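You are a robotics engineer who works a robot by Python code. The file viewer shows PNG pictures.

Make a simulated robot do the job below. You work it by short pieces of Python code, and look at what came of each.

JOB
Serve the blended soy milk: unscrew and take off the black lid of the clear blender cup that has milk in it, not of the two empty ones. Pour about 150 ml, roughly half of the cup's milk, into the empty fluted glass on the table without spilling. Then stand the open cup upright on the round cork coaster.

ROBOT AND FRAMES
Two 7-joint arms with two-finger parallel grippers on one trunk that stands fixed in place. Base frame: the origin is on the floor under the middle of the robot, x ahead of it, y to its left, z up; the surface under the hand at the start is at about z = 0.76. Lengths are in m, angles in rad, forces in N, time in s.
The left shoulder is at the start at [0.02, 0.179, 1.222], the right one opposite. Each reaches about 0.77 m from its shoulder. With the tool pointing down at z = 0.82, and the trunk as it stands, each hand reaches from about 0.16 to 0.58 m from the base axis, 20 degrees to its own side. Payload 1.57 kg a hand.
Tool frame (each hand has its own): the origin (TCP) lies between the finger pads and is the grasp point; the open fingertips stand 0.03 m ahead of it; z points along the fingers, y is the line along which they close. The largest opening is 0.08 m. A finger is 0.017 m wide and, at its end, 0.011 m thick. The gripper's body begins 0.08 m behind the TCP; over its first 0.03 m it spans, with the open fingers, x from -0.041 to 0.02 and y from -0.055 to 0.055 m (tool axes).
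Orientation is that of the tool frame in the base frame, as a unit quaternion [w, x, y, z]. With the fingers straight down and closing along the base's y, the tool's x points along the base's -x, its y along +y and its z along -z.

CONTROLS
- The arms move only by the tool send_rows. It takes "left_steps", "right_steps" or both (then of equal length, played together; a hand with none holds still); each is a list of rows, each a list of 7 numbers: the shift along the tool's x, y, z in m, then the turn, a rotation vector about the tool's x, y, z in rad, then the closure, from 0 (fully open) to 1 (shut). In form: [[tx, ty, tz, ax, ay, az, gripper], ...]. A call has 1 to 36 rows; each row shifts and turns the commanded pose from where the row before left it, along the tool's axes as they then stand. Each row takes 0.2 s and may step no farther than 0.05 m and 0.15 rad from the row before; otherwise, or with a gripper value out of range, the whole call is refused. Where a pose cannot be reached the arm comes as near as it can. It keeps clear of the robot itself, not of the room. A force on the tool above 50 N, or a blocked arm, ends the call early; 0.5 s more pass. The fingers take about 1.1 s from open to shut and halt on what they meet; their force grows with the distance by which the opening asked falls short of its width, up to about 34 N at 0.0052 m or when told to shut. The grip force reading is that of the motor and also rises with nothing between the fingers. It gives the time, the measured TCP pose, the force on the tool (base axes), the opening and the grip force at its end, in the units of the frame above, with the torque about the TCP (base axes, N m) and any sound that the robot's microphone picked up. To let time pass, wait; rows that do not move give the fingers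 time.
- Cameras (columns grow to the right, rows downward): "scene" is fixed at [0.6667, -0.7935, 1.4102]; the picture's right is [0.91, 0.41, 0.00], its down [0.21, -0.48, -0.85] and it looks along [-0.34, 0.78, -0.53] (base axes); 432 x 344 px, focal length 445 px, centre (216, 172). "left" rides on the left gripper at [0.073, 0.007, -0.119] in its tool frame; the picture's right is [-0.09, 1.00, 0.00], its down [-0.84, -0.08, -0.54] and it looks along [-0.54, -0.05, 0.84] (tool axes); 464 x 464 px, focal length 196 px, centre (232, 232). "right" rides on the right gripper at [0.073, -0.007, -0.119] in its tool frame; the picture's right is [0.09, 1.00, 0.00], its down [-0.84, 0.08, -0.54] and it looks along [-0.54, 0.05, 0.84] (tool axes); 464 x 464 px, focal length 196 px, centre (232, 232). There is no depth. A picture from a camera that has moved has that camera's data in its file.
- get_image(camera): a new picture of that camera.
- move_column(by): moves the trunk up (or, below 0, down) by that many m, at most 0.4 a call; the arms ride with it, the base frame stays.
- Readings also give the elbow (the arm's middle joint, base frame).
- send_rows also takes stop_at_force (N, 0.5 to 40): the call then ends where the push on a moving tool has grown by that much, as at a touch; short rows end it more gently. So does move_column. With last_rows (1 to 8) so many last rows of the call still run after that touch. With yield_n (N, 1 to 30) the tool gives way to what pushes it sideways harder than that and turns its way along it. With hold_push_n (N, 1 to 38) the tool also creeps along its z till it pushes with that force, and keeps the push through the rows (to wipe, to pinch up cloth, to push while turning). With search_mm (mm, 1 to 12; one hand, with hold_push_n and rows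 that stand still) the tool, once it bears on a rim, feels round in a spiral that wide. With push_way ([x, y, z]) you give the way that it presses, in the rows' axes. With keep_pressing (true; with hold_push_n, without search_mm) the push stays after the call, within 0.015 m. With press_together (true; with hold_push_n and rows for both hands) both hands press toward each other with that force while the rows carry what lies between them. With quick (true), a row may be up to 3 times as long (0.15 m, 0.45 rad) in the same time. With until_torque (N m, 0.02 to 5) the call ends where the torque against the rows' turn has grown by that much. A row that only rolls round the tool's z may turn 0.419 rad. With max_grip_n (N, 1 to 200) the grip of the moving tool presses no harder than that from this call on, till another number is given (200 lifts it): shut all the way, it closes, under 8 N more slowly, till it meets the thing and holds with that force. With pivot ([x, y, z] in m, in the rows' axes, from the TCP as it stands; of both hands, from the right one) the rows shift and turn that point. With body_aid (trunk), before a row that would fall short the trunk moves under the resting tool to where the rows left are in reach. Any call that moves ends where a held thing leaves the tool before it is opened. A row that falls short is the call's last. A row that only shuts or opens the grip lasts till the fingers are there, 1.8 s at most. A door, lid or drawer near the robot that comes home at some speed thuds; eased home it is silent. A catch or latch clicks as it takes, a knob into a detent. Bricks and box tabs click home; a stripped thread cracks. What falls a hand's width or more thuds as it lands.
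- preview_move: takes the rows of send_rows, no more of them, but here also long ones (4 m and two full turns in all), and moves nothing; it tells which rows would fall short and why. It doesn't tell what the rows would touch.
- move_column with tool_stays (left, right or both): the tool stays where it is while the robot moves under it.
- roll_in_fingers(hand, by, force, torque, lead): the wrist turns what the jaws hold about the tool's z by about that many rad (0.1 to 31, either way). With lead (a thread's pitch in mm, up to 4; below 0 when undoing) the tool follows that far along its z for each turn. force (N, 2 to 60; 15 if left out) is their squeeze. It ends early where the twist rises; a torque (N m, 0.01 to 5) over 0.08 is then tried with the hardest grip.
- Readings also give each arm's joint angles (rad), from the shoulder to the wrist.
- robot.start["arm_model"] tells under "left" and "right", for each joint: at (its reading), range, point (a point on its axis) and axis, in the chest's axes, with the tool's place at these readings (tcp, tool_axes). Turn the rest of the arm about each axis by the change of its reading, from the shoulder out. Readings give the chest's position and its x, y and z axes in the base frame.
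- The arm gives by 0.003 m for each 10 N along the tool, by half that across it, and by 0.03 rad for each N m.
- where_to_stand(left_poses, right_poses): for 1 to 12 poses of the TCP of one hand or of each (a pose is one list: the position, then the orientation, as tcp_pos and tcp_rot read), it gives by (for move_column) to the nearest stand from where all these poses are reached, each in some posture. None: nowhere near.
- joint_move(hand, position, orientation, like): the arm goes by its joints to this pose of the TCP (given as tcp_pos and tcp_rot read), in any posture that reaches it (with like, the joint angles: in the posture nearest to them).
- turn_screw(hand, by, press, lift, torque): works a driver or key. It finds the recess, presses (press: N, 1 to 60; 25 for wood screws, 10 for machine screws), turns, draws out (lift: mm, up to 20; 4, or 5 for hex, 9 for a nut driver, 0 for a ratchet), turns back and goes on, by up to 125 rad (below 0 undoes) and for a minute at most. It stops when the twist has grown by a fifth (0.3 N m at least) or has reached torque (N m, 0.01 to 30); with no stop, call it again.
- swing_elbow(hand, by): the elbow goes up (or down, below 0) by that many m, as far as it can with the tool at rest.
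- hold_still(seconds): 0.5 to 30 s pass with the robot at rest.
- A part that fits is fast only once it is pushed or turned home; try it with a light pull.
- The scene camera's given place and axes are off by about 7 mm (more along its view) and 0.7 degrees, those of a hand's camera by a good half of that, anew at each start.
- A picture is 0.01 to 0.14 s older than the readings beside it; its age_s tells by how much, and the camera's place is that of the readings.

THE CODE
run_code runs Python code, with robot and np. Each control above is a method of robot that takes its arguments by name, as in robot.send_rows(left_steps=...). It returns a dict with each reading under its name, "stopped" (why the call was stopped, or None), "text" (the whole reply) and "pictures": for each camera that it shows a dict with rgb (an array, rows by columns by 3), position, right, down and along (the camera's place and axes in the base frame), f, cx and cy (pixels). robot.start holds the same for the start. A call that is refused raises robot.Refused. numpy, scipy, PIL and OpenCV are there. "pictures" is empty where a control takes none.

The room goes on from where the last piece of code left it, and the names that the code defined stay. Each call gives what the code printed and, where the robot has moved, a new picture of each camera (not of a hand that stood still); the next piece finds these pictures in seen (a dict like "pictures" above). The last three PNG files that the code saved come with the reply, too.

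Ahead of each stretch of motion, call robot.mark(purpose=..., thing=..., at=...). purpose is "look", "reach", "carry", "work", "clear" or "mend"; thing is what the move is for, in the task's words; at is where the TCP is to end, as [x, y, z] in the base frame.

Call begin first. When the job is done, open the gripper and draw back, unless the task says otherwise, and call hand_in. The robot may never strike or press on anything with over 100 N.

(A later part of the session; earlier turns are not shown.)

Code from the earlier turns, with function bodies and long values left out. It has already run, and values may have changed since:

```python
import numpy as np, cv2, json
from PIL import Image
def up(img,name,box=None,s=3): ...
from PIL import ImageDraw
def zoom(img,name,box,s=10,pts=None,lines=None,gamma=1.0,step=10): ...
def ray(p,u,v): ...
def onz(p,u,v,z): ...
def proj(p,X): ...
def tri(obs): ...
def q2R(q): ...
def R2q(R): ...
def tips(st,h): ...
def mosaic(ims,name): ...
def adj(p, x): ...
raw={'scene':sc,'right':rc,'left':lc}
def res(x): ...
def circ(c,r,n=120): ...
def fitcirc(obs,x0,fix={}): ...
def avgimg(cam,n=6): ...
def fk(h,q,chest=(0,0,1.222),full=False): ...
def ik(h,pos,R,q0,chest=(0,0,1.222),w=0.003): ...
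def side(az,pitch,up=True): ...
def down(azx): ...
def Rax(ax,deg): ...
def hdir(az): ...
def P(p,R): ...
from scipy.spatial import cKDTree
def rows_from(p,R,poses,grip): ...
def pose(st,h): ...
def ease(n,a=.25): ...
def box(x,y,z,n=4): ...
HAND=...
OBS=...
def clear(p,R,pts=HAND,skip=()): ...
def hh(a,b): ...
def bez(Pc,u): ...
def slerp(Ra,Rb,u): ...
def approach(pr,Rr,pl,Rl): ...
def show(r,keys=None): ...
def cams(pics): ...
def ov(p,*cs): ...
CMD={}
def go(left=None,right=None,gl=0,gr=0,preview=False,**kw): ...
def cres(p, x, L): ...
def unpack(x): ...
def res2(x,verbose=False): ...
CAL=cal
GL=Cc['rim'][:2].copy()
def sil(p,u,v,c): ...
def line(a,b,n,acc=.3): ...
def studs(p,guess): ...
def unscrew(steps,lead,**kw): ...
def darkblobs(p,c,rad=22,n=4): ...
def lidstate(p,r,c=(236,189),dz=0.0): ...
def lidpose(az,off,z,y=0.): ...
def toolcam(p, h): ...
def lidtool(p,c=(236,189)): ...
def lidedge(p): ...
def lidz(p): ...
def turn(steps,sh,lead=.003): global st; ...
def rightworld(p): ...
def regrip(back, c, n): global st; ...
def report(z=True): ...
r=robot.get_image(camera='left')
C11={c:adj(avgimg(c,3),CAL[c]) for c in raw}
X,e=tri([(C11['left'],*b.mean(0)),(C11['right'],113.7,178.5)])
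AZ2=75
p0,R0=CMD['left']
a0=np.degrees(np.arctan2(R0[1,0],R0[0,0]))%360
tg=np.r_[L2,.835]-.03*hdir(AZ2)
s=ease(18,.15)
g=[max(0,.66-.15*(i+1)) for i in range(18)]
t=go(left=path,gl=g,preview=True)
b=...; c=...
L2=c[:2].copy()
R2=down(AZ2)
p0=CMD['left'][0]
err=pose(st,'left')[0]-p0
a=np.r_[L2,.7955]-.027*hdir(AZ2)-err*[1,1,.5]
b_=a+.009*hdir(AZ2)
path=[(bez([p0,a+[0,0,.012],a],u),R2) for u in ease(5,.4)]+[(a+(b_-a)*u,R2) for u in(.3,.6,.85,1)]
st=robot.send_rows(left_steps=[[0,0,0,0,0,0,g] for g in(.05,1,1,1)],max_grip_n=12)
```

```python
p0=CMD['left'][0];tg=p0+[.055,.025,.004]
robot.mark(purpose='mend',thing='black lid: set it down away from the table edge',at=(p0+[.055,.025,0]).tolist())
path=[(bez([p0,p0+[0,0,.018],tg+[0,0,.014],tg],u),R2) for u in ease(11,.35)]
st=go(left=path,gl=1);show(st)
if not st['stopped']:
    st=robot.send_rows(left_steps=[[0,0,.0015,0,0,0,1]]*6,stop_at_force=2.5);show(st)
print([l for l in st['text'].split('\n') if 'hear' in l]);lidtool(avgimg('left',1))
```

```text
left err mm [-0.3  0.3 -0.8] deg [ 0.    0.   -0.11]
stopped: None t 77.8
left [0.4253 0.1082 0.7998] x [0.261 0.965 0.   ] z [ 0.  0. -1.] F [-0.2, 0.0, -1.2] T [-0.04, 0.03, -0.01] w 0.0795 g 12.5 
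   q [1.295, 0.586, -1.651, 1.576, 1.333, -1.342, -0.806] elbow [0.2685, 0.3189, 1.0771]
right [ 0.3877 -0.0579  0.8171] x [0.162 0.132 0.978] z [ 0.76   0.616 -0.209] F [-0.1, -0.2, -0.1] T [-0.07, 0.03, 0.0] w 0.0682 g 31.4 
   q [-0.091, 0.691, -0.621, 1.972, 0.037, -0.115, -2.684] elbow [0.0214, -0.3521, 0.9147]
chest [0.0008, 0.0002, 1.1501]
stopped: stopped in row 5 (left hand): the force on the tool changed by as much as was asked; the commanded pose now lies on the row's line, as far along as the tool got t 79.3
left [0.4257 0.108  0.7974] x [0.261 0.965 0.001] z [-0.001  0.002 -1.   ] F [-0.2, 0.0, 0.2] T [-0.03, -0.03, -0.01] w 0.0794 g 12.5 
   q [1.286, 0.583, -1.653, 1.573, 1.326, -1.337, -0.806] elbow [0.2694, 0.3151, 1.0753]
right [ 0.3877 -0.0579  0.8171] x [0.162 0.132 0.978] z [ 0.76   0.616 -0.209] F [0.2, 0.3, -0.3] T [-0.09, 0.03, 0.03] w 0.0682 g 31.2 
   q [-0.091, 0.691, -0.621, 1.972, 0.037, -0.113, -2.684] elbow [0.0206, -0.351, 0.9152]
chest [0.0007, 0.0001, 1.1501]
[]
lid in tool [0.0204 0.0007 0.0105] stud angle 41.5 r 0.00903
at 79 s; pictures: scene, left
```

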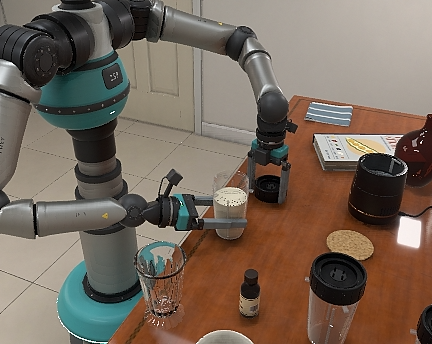

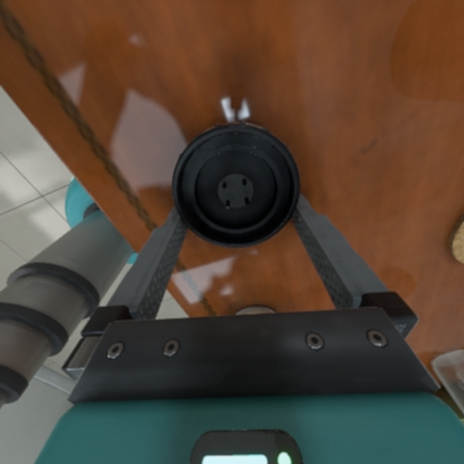

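```python
stR=st;pRt,RRt=pose(st,'right')
def worldcam(p,h,P_,R_):
    t=toolcam(p,h);q=dict(t);q['position']=P_+R_@t['position']
    for k in('right','down','along'):q[k]=R_@t[k]
    return q
img12=avgimg('right',5);q12=worldcam(img12,'right',pRt,RRt)
cc=[.3905,-.055]
zoom(q12['rgb'],'a.png',(140,25,370,305),4,gamma=.9,lines=ov(q12,circ([*cc,.904],.038,150),circ([*cc,.8556],.0343,150),circ([*cc,.76],.029,100)))
s12=adj(avgimg('scene',5),CAL['scene'])
zoom(s12['rgb'],'b.png',(120,230,210,335),9,gamma=.8,lines=ov(s12,circ([*GL,.894],.0433),circ([*GL,.781],.0263),circ([*GL,.758],.026)))
```

```text
at 79 s; pictures: a.png, b.png
```

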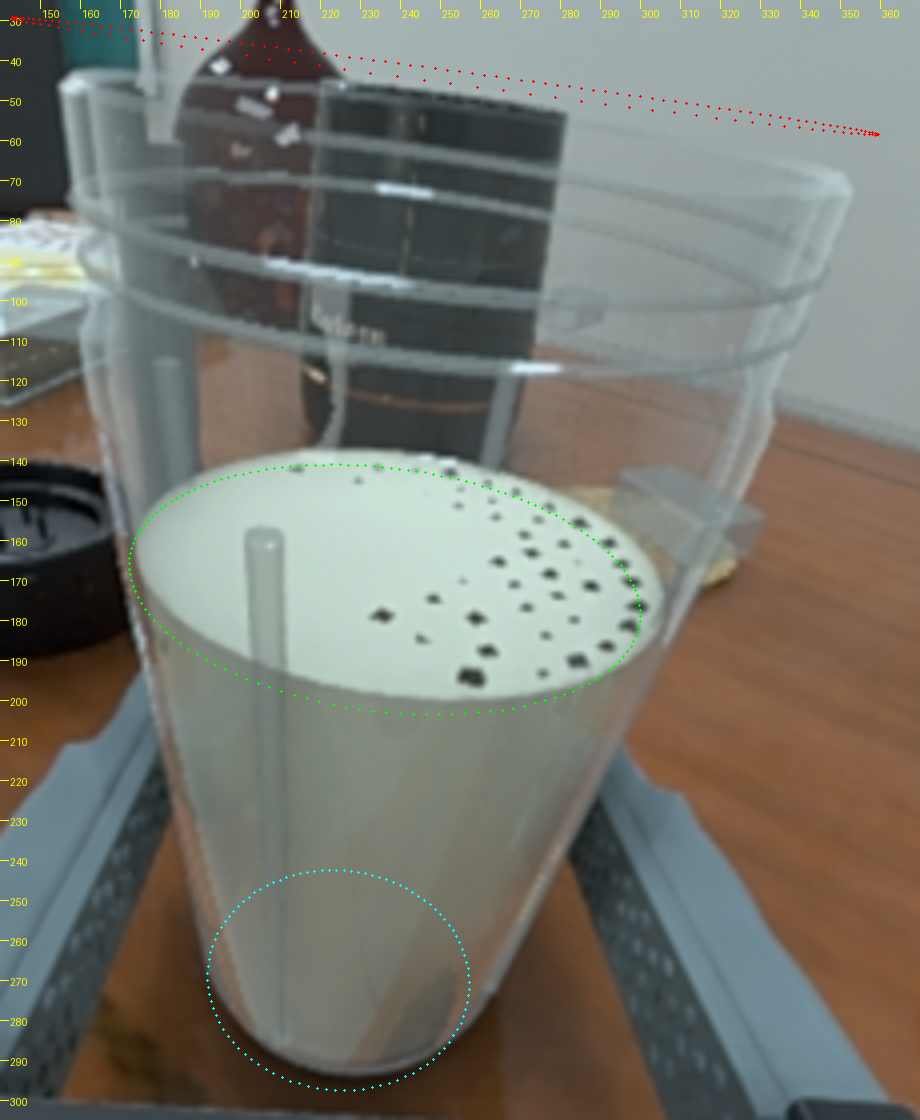

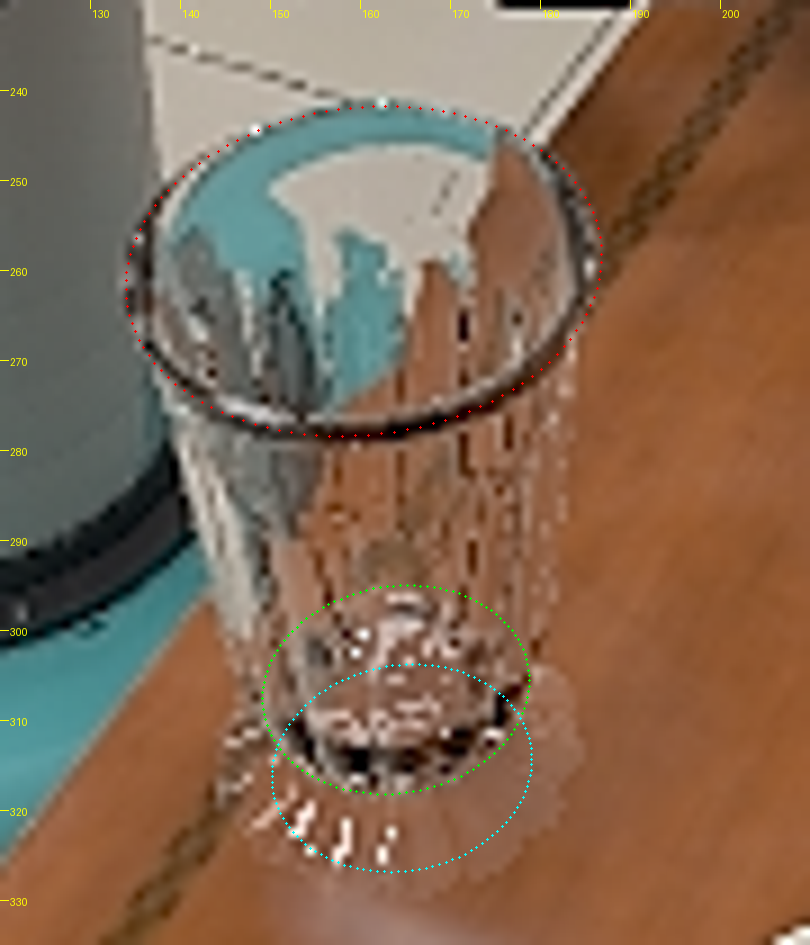

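```python
mk=[(173.8,163),(180,150),(197,141),(222,137.3),(250,138.5),(275,146),(295,159),(305.5,177),(297,191),(275,199),(250,200),(225,197),(200,190),(182,177)]
print(fitcirc([(q12,mk)],[.392,-.055,.856,.0343],{3:.0343}),fitcirc([(q12,mk)],[.392,-.055,.856,.0343],{2:.8556}))
f_=fitcirc([(q12,mk)],[.392,-.055,.856,.0343],{3:.0343})[0];ca=f_[:2]
for uv in[(155,46),(158,75),(160,107),(166,135),(172,165),(181,210),(192,268),(353,72),(333,130),(305,187),(283,232),(262,275)]: print(uv,sil(q12,*uv,ca))
print('inner lip',sil(q12,164,45,ca),sil(q12,341,69,ca))
rm=[(155,45),(180,43.5),(222,45.5),(250,48.7),(281,53.5),(335,65),(352.5,70.5)]
print('rim',fitcirc([(q12,rm)],[*ca,.9,.037],{0:ca[0],1:ca[1]}))
print('base',fitcirc([(q12,[(192,268),(200,283),(212,291),(228,293.3),(245,290),(258,280)])],[*ca,.762,.03],{0:ca[0],1:ca[1]}))
print('in tool',RRt.T@(np.r_[ca,.8171]-pRt),RRt.T@[0,0,1])
```

```text
(array([ 0.39  , -0.0573,  0.8588,  0.0343]), np.float64(0.54)) (array([ 0.3957, -0.0534,  0.8556,  0.0367]), np.float64(0.54))
(155, 46) (0.0358, 0.9005)
(158, 75) (0.0361, 0.8928)
(160, 107) (0.037, 0.8829)
(166, 135) (0.0361, 0.8723)
(172, 165) (0.0352, 0.8583)
(181, 210) (0.0334, 0.8297)
(192, 268) (0.0298, 0.7674)
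(353, 72) (0.0356, 0.9006)
(333, 130) (0.037, 0.8829)
(305, 187) (0.0354, 0.8561)
(283, 232) (0.0335, 0.823)
(262, 275) (0.0305, 0.7712)
inner lip (0.0329, 0.9009) (0.0315, 0.9008)
rim (array([ 0.39  , -0.0573,  0.9012,  0.0365]), np.float64(1.02))
base (array([ 0.39  , -0.0573,  0.7715,  0.0298]), np.float64(0.48))
in tool [0.0005 0.001  0.0021] [ 0.9779  0.0005 -0.209 ]
at 79 s; pictures: none, as the robot has not moved
```

```python
ca=np.array([.3932,-.0552]);RIMZ=.901
# cup frame in the tool: origin on the axis at rim height, axes: a = heading, b = pour side (right), u = up
azg=np.degrees(np.arctan2(RRt[1,2],RRt[0,2]))
Bc=np.array([hdir(azg),hdir(azg+90),[0,0,1]]).T
Tc_R=RRt.T@Bc;Tc_p=RRt.T@(np.r_[ca,RIMZ]-pRt)
hs=np.array([.7615,.766,.80,.8556,.883,.886,.901])-RIMZ;ri=np.array([.026,.0288,.0312,.0343,.0356,.0347,.0347])
gx=np.arange(-.036,.0361,.0008);gz=np.arange(hs[0]+.0004,0,.0008)
XX,YY,ZZ=np.meshgrid(gx,gx,gz,indexing='ij');ins=np.hypot(XX,YY)<np.interp(ZZ,hs,ri);VY,VZ=YY[ins],ZZ[ins];dv=.0008**3*1e6
def keep(th,head=0.):
    t=np.radians(th);return ((VY*np.sin(t)+VZ*np.cos(t))<-ri[-1]*np.sin(t)+head).sum()*dv
def vol(z): return (VZ<z-RIMZ).sum()*dv
print('V0',vol(.8556),vol(.8566),'full',vol(.901));print({t:(round(keep(t)),round(keep(t,.003))) for t in range(48,84,2)})
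def cuppose(lip,th,az):
    # tool pose for the outer lip at 'lip', the cup tilted th to the right of heading az
    B=Rax(hdir(az),th)@np.array([hdir(az),hdir(az+90),[0,0,1]]).T
    o_=lip+B[:,1]*.0375;R=B@Tc_R.T;return (o_-R@Tc_p,R)
ang=np.linspace(0,2*np.pi,48,endpoint=False)
CUPPTS=np.vstack([np.c_[r*np.cos(ang),r*np.sin(ang),np.full(48,z)] for z,r in zip(np.linspace(-.143,0,40),np.interp(np.linspace(-.143,0,40),[-.143,-.135,-.018,0],[.029,.032,.039,.038]))]+[np.array([[r*np.cos(a),r*np.sin(a),-.019] for a in np.radians([-33,87,207]) for r in(.044,.05)])])@Tc_R.T+Tc_p
OBS['glass']=(GL,.0435,.8945);OBS['lid']=([.431,.128],.043,.79);OBS.pop('cup',None)
PAZ=12
def lipat(th): return np.r_[GL,0]+hdir(PAZ+90)*np.interp(th,[45,55,75],[.016,.014,.014])+[0,0,.894+np.interp(th,[45,55,65,75],[.040,.031,.024,.018])]
for th in(45,50,55,60,65,70,75,78):
    a=cuppose(lipat(th),th,PAZ);q,e=ik('right',*a,np.array([-.6,.63,.02,2.3,-.3,-.2,-1.2]),(0,0,1.15))
    print(th,a[0].round(3),q.round(2),round(e,3),{k:round(float(v),3) for k,v in clear(*a,CUPPTS).items() if v<.08},{k:round(float(v),3) for k,v in clear(*a).items() if v<.06})
```

```text
V0 295.40454400000004 298.35417600000005 full 466.7136000000001
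{48: (323, 339), 50: (313, 330), 52: (302, 320), 54: (291, 309), 56: (278, 297), 58: (265, 284), 60: (250, 271), 62: (234, 255), 64: (215, 238), 66: (195, 219), 68: (173, 198), 70: (151, 176), 72: (129, 153), 74: (107, 131), 76: (87, 109), 78: (67, 89), 80: (49, 69), 82: (33, 51)}
45 [ 0.345 -0.218  0.902] [-0.75  0.79  0.12  2.32 -0.4  -0.1  -1.3 ] 0.0 {'glass': 0.009} {'glass': 0.015}
50 [ 0.344 -0.216  0.905] [-0.75  0.79  0.12  2.32 -0.35 -0.07 -1.25] 0.0 {'glass': 0.009} {'glass': 0.019}
55 [ 0.344 -0.216  0.909] [-0.75  0.78  0.13  2.32 -0.31 -0.05 -1.21] 0.0 {'glass': 0.008} {'glass': 0.023}
60 [ 0.344 -0.215  0.913] [-0.75  0.78  0.14  2.32 -0.27 -0.03 -1.16] 0.0 {'glass': 0.009} {'glass': 0.027}
65 [ 0.344 -0.214  0.918] [-0.75  0.77  0.15  2.32 -0.22 -0.01 -1.12] 0.0 {'glass': 0.008} {'glass': 0.032}
70 [ 0.344 -0.215  0.923] [-0.75  0.77  0.16  2.32 -0.18  0.01 -1.07] 0.0 {'glass': 0.009} {'glass': 0.035}
75 [ 0.344 -0.216  0.928] [-0.76  0.77  0.18  2.32 -0.14  0.03 -1.02] 0.0 {'glass': 0.009} {'glass': 0.039}
78 [ 0.344 -0.217  0.933] [-0.76  0.77  0.19  2.32 -0.11  0.04 -0.99] 0.0 {'glass': 0.01} {'glass': 0.04}
at 79 s; pictures: none, as the robot has not moved
```

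```python
def lipat(th): return np.r_[GL,0]+hdir(PAZ+90)*np.interp(th,[40,55,75],[.018,.014,.014])+[0,0,.897+np.interp(th,[40,45,55,65,75],[.046,.040,.031,.024,.018])]
def smooth(n):
    t=np.arange(1,n+1)/n;return t**3*(10-15*t+6*t*t)*.5+(3*t*t-2*t**3)*.5
CMD['right']=pose(st,'right');CMD['left']=pose(st,'left')
TH0=42;end=cuppose(lipat(TH0),TH0,PAZ);p0,R0=CMD['right'];N=24
pathR=[]
for u in smooth(N):
    w=np.clip((u-.15)/.85,0,1);th=TH0*w*w*(3-2*w)*.5+TH0*w*.5;az=azg+(PAZ-azg)*w
    R=Rax(hdir(az),th)@np.array([hdir(az),hdir(az+90),[0,0,1]]).T@Tc_R.T
    pathR.append((bez([p0,p0+[0,0,.06],end[0]+[.008,.06,.01],end[0]],u),R))
pl0,Rl0=CMD['left'];bk=pl0-.007*Rl0[:,0];park=np.array([.38,.22,.98])
pathL=[(pl0,Rl0),(pl0-.003*Rl0[:,0],Rl0),(bk+[0,0,.003],Rl0)]+[(bez([bk+[0,0,.003],bk+[0,0,.10],park+[.02,-.05,-.02],park],u),Rl0) for u in ease(13,.3)];pathL+=[pathL[-1]]*(N-len(pathL))
for i in range(0,N,2): print(i,pathR[i][0].round(3),{k:round(float(v),3) for k,v in clear(*pathR[i],CUPPTS).items() if v<.06},{k:round(float(v),3) for k,v in clear(*pathR[i]).items() if v<.05},round(hh(pathR[i],pathL[i]),3),round(float(cKDTree(pathL[i][0]+HAND@pathL[i][1].T).query(pathR[i][0]+CUPPTS@pathR[i][1].T)[0].min()),3))
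pour=[cuppose(lipat(t),t,PAZ) for t in np.linspace(44,76,10)]
print(go(left=pathL,right=pathR,gl=0,gr=1,preview=True));print(go(right=pathR+pour,gr=1,preview=True))
```

```text
0 [ 0.388 -0.058  0.818] {'table': 0.003} {'table': 0.038} 0.092 0.083
2 [ 0.388 -0.058  0.822] {'table': 0.007} {'table': 0.043} 0.086 0.076
4 [ 0.387 -0.06   0.832] {'table': 0.017} {} 0.092 0.079
6 [ 0.385 -0.067  0.847] {'table': 0.031} {} 0.119 0.099
8 [ 0.38  -0.081  0.864] {'table': 0.046} {} 0.153 0.144
10 [ 0.373 -0.102  0.88 ] {'table': 0.06} {} 0.2 0.206
12 [ 0.365 -0.13   0.893] {} {} 0.258 0.272
14 [ 0.357 -0.158  0.901] {} {} 0.301 0.32
16 [ 0.351 -0.183  0.905] {'glass': 0.044} {'glass': 0.038} 0.325 0.341
18 [ 0.347 -0.201  0.906] {'glass': 0.027} {'glass': 0.026} 0.342 0.357
20 [ 0.345 -0.213  0.905] {'glass': 0.017} {'glass': 0.017} 0.353 0.366
22 [ 0.345 -0.218  0.904] {'glass': 0.012} {'glass': 0.013} 0.358 0.371
every row is in reach
every row is in reach
at 79 s; pictures: scene
```

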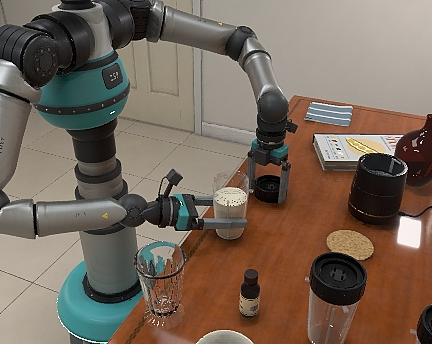

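```python
robot.mark(purpose='carry',thing='open cup to the fluted glass',at=pathR[-1][0].tolist())
st=go(left=pathL,right=pathR,gl=0,gr=1);show(st);print([l for l in st['text'].split('\n') if 'hear' in l])
w0=robot.hold_still(seconds=3);print('full',w0['right_mean force'],w0['left_mean force'],w0['right_wrist_torque'])
def cupmodel(r):
    p,R=pose(r,'right');return p+R@Tc_p,R@Tc_R
def cuprim(r,rad=.0375,z=0.):
    o_,B=cupmodel(r);t=np.linspace(0,2*np.pi,100);return o_+np.c_[rad*np.cos(t),rad*np.sin(t),np.full(100,z)]@B.T
def look(r,box=(110,150,260,335)):
    s=adj(avgimg('scene',2),CAL['scene']);q=worldcam(avgimg('right',2),'right',*pose(r,'right'))
    o_,B=cupmodel(r);print('tilt',np.degrees(np.arccos(B[2,2])).round(2),'lip rel glass',(o_-B[:,1]*.0375-np.r_[GL,.894]).round(4))
    zoom(s['rgb'],'a.png',box,6,gamma=.8,lines=ov(s,cuprim(r),circ([*GL,.894],.0433,60)))
    zoom(q['rgb'],'b.png',(0,0,464,330),3,gamma=.8,lines=ov(q,cuprim(r),circ([*GL,.894],.0433,60)),step=20);return s,q
s13,q13=look(w0)
```

```text
left err mm [-1.2 -1.3 -1. ] deg [0. 0. 0.]
right err mm [ 0.2  0.8 -1. ] deg [-0.35  0.05 -0.39]
stopped: None t 84.4
left [0.3788 0.2187 0.979 ] x [0.261 0.965 0.001] z [-0.001  0.002 -1.   ] F [-0.8, 0.3, 0.3] T [0.0, -0.03, 0.02] w 0.0798 g 0.1 
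   q [1.6, 1.03, -1.466, 1.944, 1.632, -1.686, -0.916] elbow [0.1942, 0.4109, 1.1554]
right [ 0.3449 -0.2174  0.9033] x [ 0.337 -0.594  0.73 ] z [ 0.93   0.333 -0.158] F [-0.2, -0.4, -3.7] T [0.01, 0.02, 0.03] w 0.0682 g 31.0 
   q [-0.735, 0.714, 0.152, 2.344, 0.332, -0.133, -2.11] elbow [-0.1032, -0.371, 0.9686]
chest [0.0005, -0.0007, 1.1491]
[]
full [0.02, 0.06, -4.62] [-0.06, 0.0, 0.05] [0.01, 0.05, -0.02]
tilt 41.68 lip rel glass [-0.0049  0.018   0.0465]
at 90 s; pictures: scene, right, left, a.png, b.png
```

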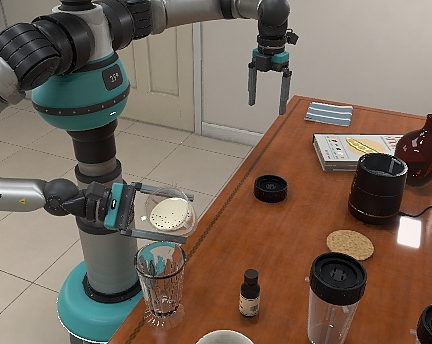

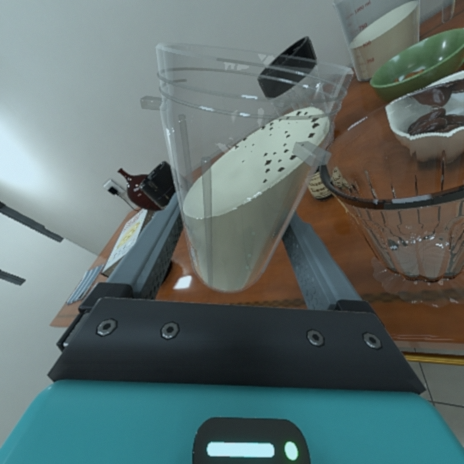

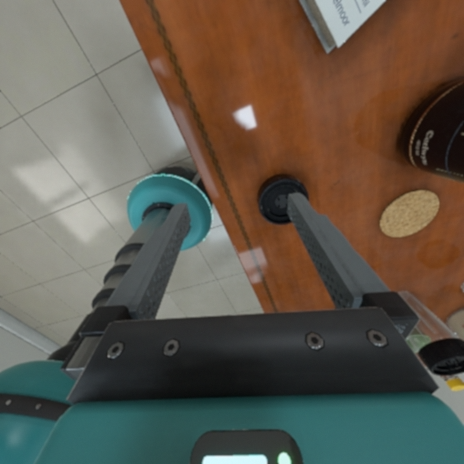

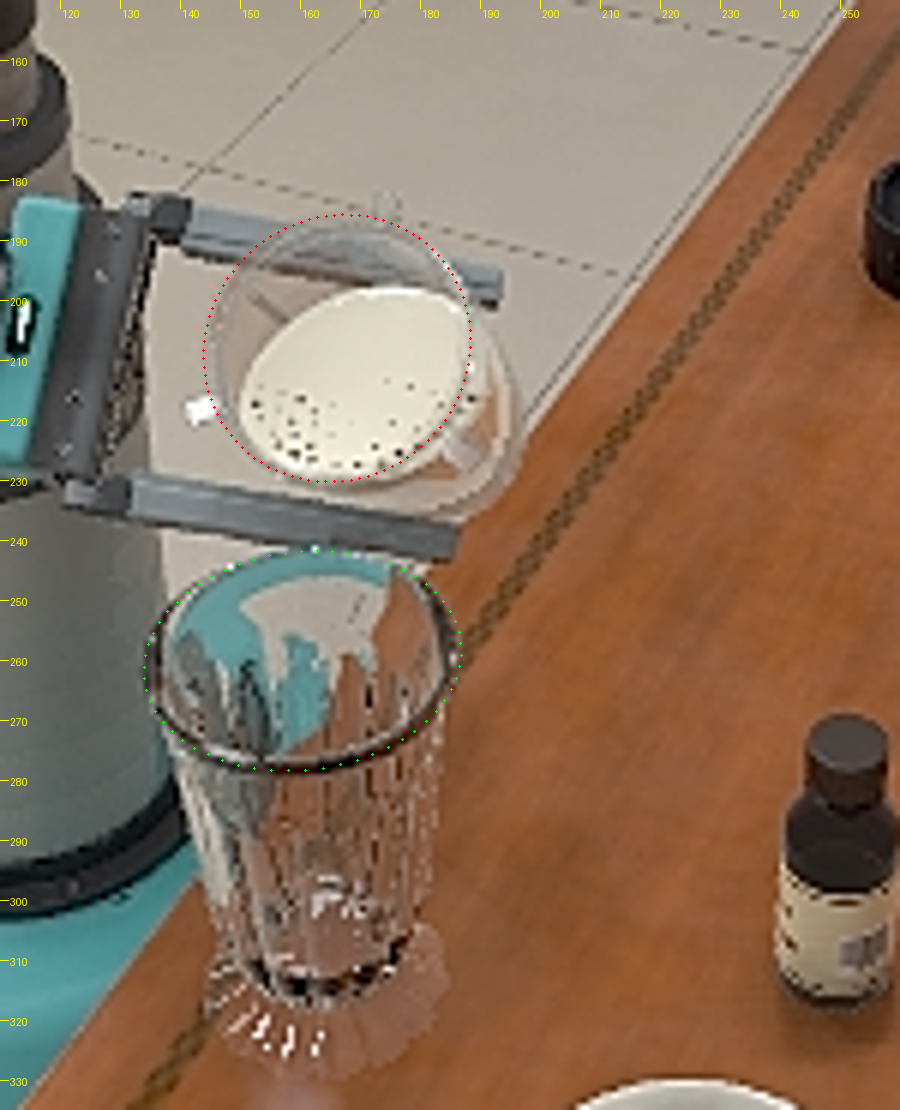

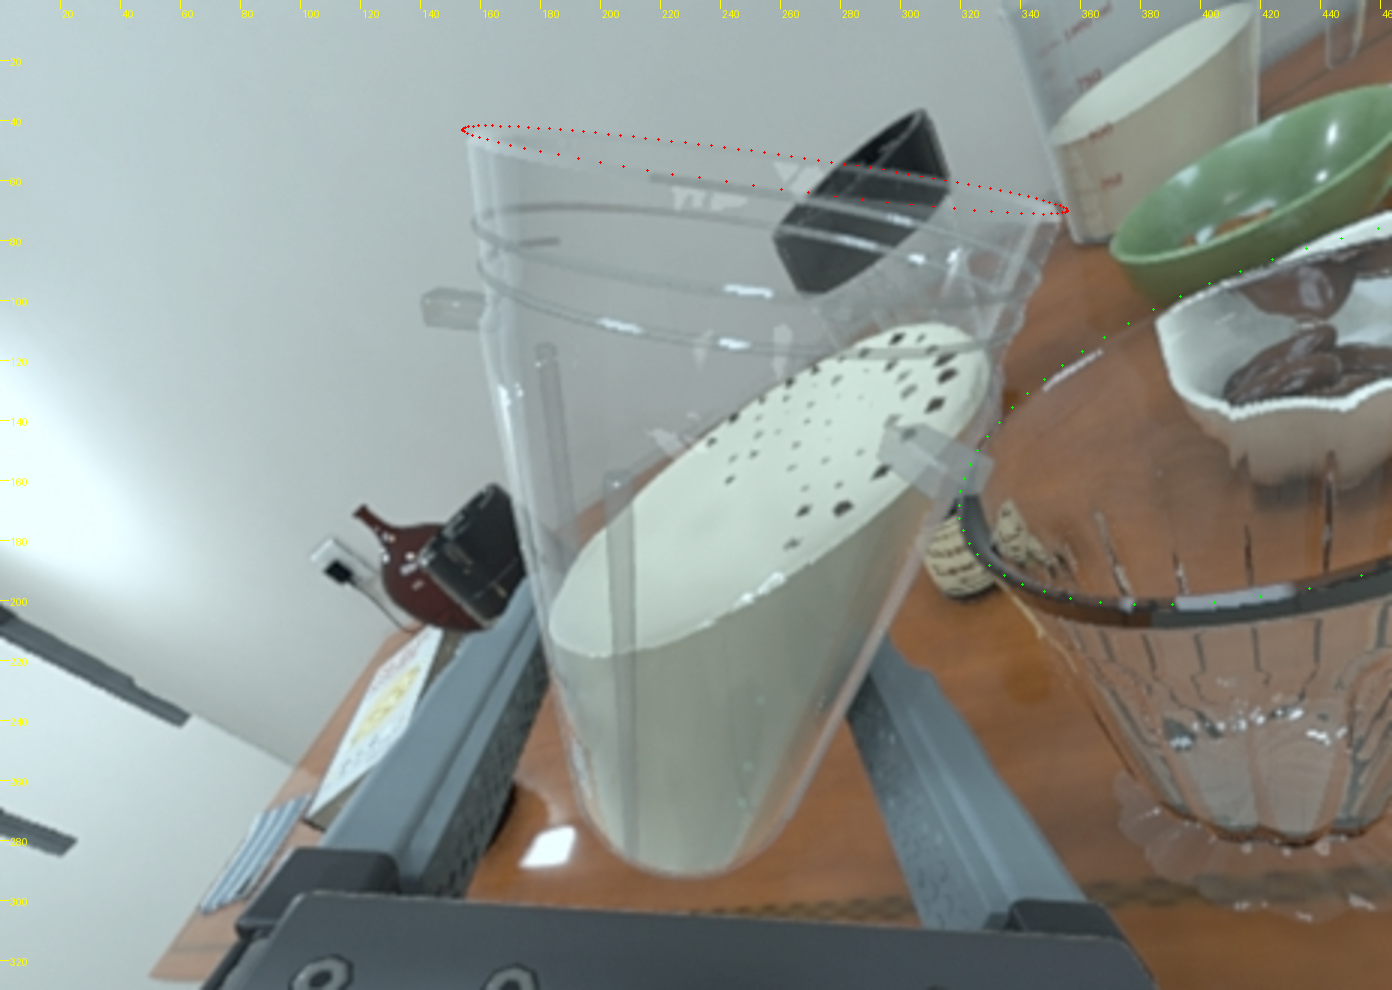

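```python
ths=[42.6,44.2,46.4,48.6,50.6,52.4,54,55.4,56.7,57.9,59,60.1,61.1,62.1,63,63.9,64.7,65.4,66,66.5,66.8,67]
path=[cuppose(lipat(t),t,PAZ) for t in ths]
robot.mark(purpose='work',thing='pour 150 ml of soy milk into the fluted glass',at=cuppose(lipat(70),70,PAZ)[0].tolist())
st=go(right=path,gr=1);show(st);print([l for l in st['text'].split('\n') if 'hear' in l])
first={c:robot.get_image(camera=c)['pictures'][c] for c in('scene','right')}
mosaic([zoom(first['scene']['rgb'],None,(110,170,230,335),5),zoom(first['right']['rgb'],None,(150,0,464,275),3,step=20)],'c.png')
w1=robot.hold_still(seconds=2);print('now',w1['right_mean force'],w1['left_mean force'])
s14,q14=look(w1)
```

```text
right err mm [ 0.2  0.4 -0.9] deg [-0.1   0.15 -0.29]
stopped: None t 95.3
left [0.3788 0.2187 0.979 ] x [0.261 0.965 0.001] z [-0.001  0.002 -1.   ] F [0.3, 0.5, 0.2] T [0.0, 0.04, 0.01] w 0.0798 g 0.1 
   q [1.6, 1.03, -1.466, 1.944, 1.632, -1.686, -0.916] elbow [0.1942, 0.4109, 1.1554]
right [ 0.3441 -0.214   0.9219] x [ 0.388 -0.838  0.383] z [ 0.918  0.387 -0.085] F [0.3, -0.2, -4.1] T [0.01, 0.0, 0.04] w 0.0682 g 31.4 
   q [-0.756, 0.763, 0.171, 2.339, 0.552, -0.024, -1.857] elbow [-0.0992, -0.3842, 0.9777]
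chest [0.0005, -0.0007, 1.1491]
[]
now [-0.1, -0.15, -3.69] [-0.03, 0.12, -0.06]
tilt 66.94 lip rel glass [-0.0031  0.0139  0.0253]
at 102 s; pictures: scene, right, c.png, a.png, b.png
```

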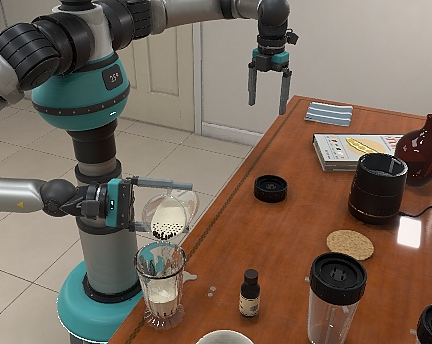

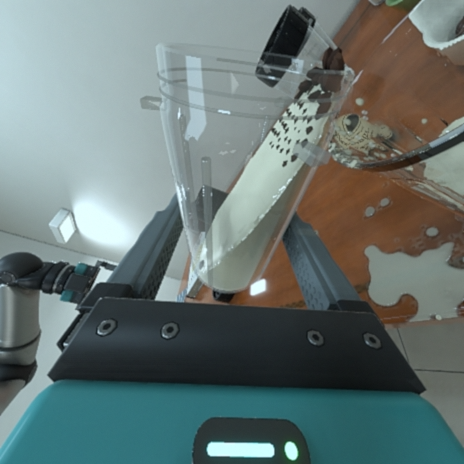

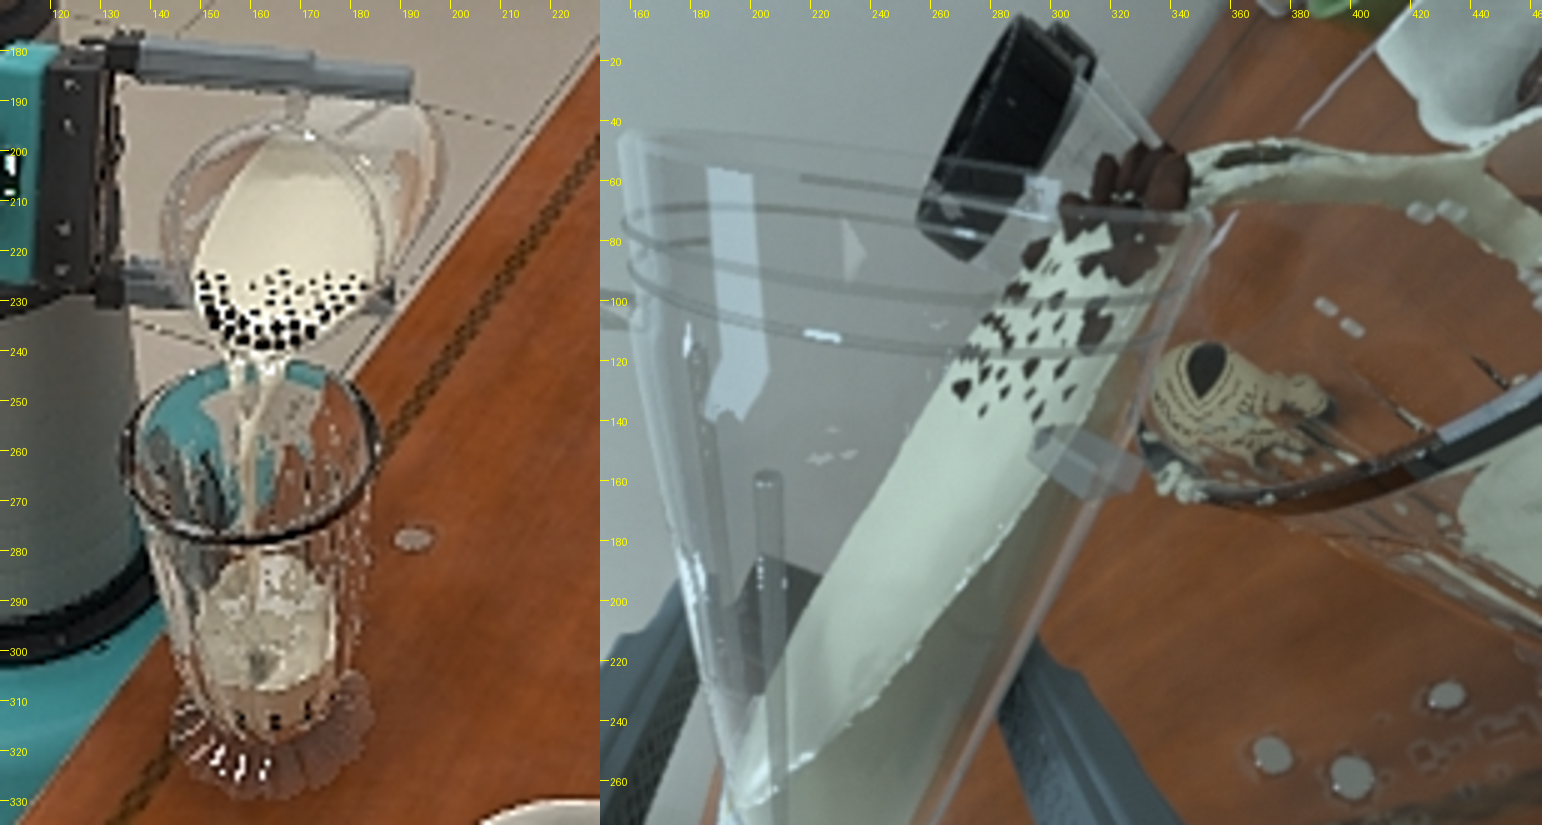

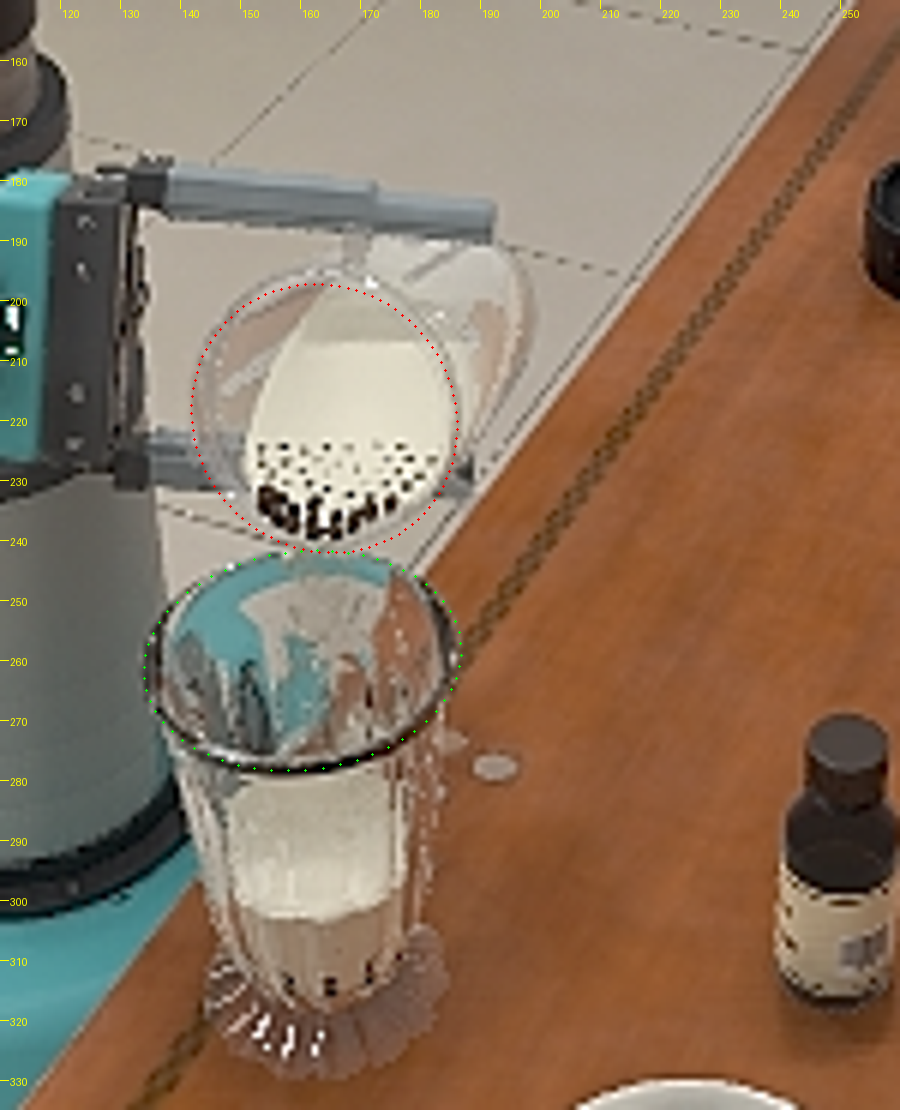

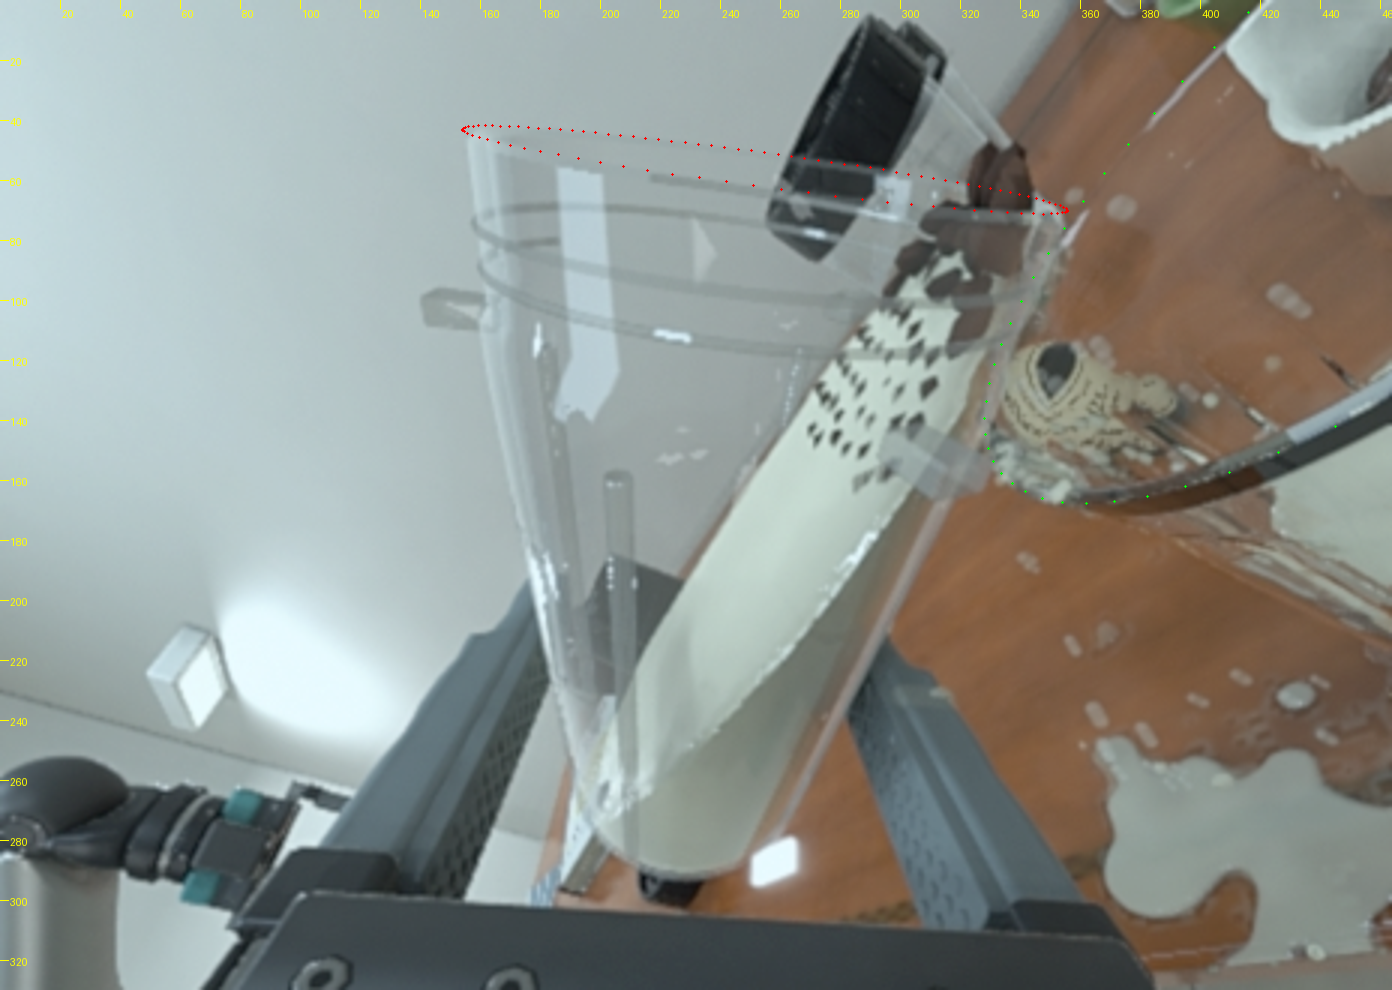

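```python
s15=adj(seen['scene'],CAL['scene']);q15=worldcam(seen['right'],'right',*pose(w1,'right'))
def topview(p,x=(.29,.47),y=(-.38,-.16),z=.758,res=.00025):
    xs=np.arange(x[1],x[0],-res);ys=np.arange(y[1],y[0],-res);Xg,Yg=np.meshgrid(xs,ys,indexing='ij')
    uv=proj(p,np.c_[Xg.ravel(),Yg.ravel(),np.full(Xg.size,z)]).reshape(*Xg.shape,2).astype(np.float32)-.5
    im=Image.fromarray(cv2.remap(p['rgb'],uv[...,0],uv[...,1],cv2.INTER_CUBIC));d=ImageDraw.Draw(im)
    for v in np.arange(np.ceil(x[0]*50)/50,x[1],.02): d.text((2,(x[1]-v)/res),'%.2f'%v,fill=(255,255,0))
    for v in np.arange(np.ceil(y[0]*50)/50,y[1],.02): d.text(((y[1]-v)/res,2),'%.2f'%v,fill=(255,255,0))
    return im
mosaic([topview(q14,res=.0003),topview(q15,res=.0003)],'a.png')
mosaic([zoom(s14['rgb'],None,(125,225,225,335),7,gamma=.9),zoom(s15['rgb'],None,(125,225,225,335),7,gamma=.9,lines=ov(s15,circ([*GL,.81],.027,60),circ([*GL,.775],.022,60)))],'b.png')
zoom(q15['rgb'],'c.png',(270,30,464,340),4,gamma=.9)
```

```text
at 102 s; pictures: a.png, b.png, c.png
```

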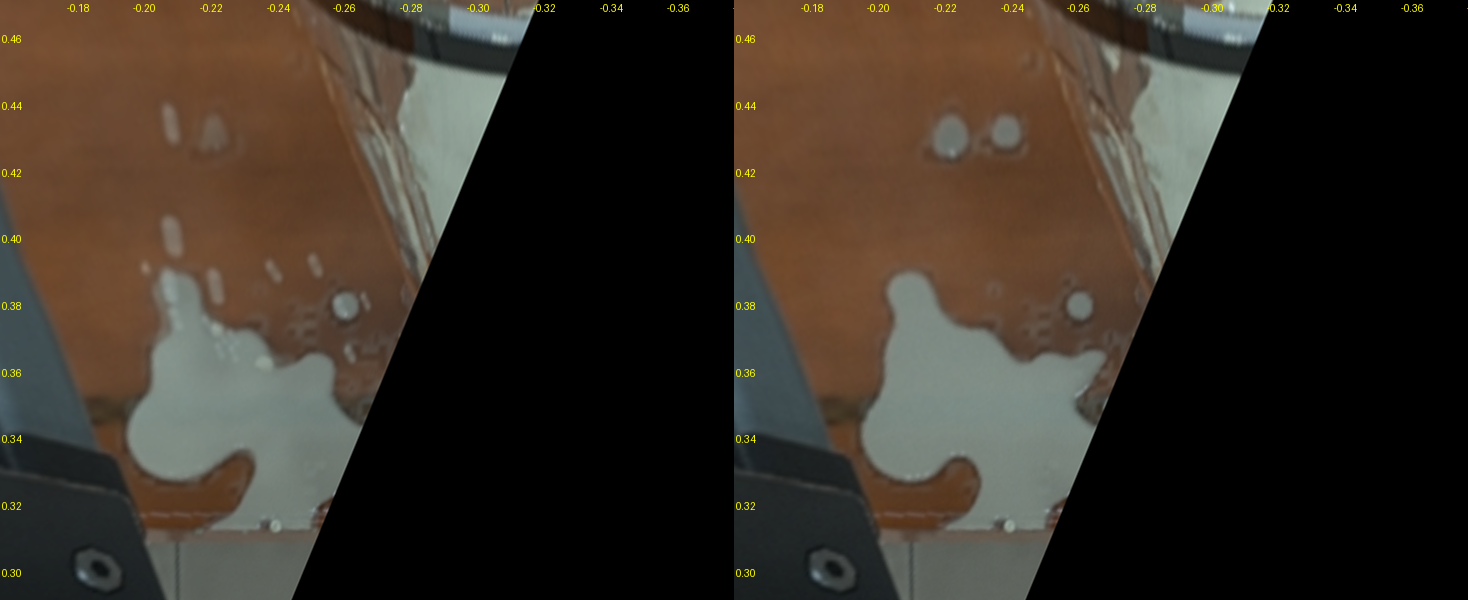

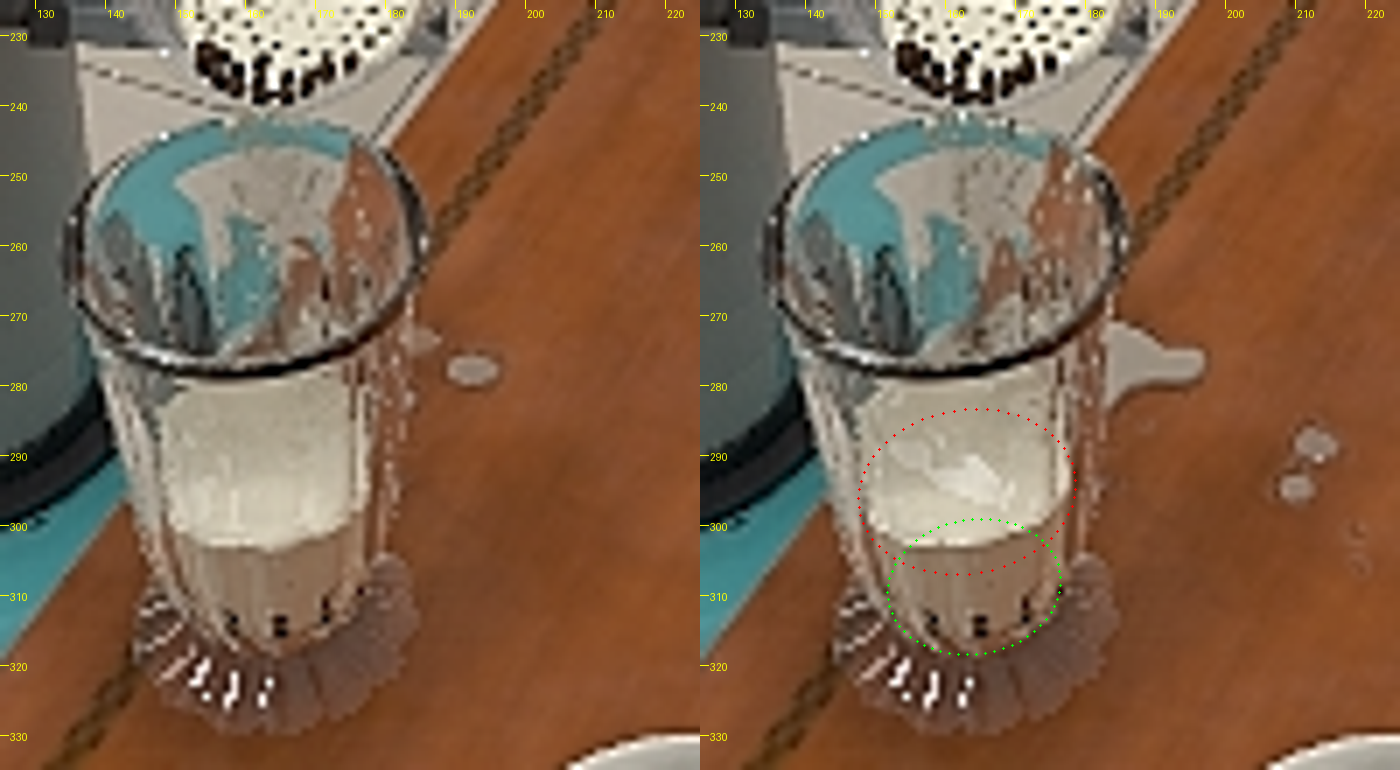

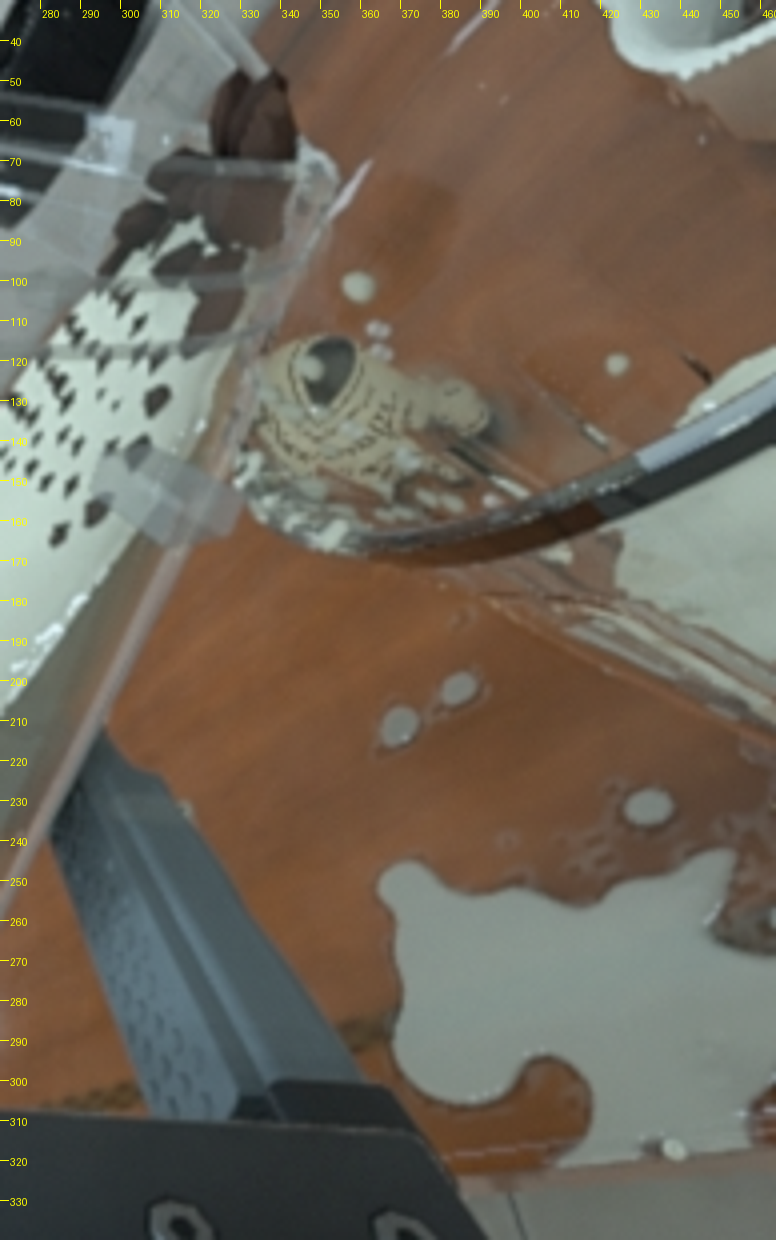

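```python
qf=worldcam(first['right'],'right',*pose(st,'right'));n=hdir(PAZ)
for uv in[(347,58),(365,54),(385,55),(410,60),(435,66),(450,73),(462,85),(359,101.5),(364,115),(340,160)]:
    o_,d=ray(qf,*uv);X=o_+d*((np.r_[GL,0]-o_)@n)/(d@n);print(uv,'fwd',round(float(-(X-np.r_[GL,0])@hdir(PAZ+90)),4),'h',round(X[2]-.894,4))
TH=np.arange(40,82.1,1.);HD=np.arange(0,.0161,.002)
from scipy.interpolate import RegularGridInterpolator as RGI
sub=slice(None,None,3);KT=np.array([[3*dv*np.searchsorted(srt,-ri[-1]*np.sin(np.radians(t))+h) for h in HD] for t in TH for srt in[np.sort(VY[sub]*np.sin(np.radians(t))+VZ[sub]*np.cos(np.radians(t)))]]);KI=RGI((TH,HD),KT)
def sim(th0,ths,V,Cd=.6,h0=0.,extra=0.,dt=.02):
    tt=np.r_[0,.25+.2*np.arange(len(ths)+1)];aa=np.r_[th0,th0,ths];out=[]
    for t in np.arange(0,tt[-1]+extra,dt):
        th=max(40,np.interp(t,tt,aa));row=KI(np.c_[np.full(len(HD),th),HD]);h=max(0,np.interp(V,row,HD)-h0)
        Q=Cd*.393*2*np.sqrt(2*.0347*h/np.sin(np.radians(th)))*4.43*h**1.5*1e6;V-=Q*dt;out.append((t,th,V,Q))
    return np.array(out)
for Cd,h0 in((.6,0),(.8,0),(1.,0),(.8,.001),(1.,.001),(1.,.002)):
    o_=sim(42,ths,297,Cd,h0,7.);f=lambda t:297-np.interp(t,o_[:,0],o_[:,2])
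    print(Cd,h0,'first',f(4.95).round(),'Q',np.interp(4.95,o_[:,0],o_[:,3]).round(),'hold',np.mean([f(t) for t in np.arange(5.5,7.5,.1)]).round(),'look',f(8.2).round(),'end',f(11.5).round(),'Q',o_[-1,3].round(1))
print(st['clock'],w1['clock'])
for row in(308,303):
    for r_ in(.026,.028,.03):
        zs=np.arange(.77,.86,.0005);v=[proj(s15,circ([*GL,z],r_,90))[:,1].max() for z in zs];print(row,r_,np.interp(-row,-np.array(v),zs).round(4))
```

```text
(347, 58) fwd -0.0125 h 0.0272
(365, 54) fwd -0.0084 h 0.0221
(385, 55) fwd -0.0049 h 0.015
(410, 60) fwd -0.0011 h 0.0049
(435, 66) fwd 0.0026 h -0.0057
(450, 73) fwd 0.0044 h -0.0134
(462, 85) fwd 0.0048 h -0.0224
(359, 101.5) fwd -0.0199 h 0.0104
(364, 115) fwd -0.0223 h 0.0037
(340, 160) fwd -0.0426 h -0.0042
0.6 0 first 68.0 Q 18.0 hold 84.0 look 93.0 end 100.0 Q 1.3
0.8 0 first 75.0 Q 17.0 hold 89.0 look 97.0 end 103.0 Q 1.1
1.0 0 first 79.0 Q 16.0 hold 93.0 look 100.0 end 105.0 Q 0.9
0.8 0.001 first 67.0 Q 17.0 hold 81.0 look 89.0 end 95.0 Q 1.1
1.0 0.001 first 72.0 Q 16.0 hold 85.0 look 92.0 end 97.0 Q 0.9
1.0 0.002 first 64.0 Q 16.0 hold 77.0 look 84.0 end 89.0 Q 0.9
95.3 99.4
308 0.026 0.8066
308 0.028 0.8089
308 0.03 0.8112
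303 0.026 0.8189
303 0.028 0.8211
303 0.03 0.8234
at 102 s; pictures: none, as the robot has not moved
```

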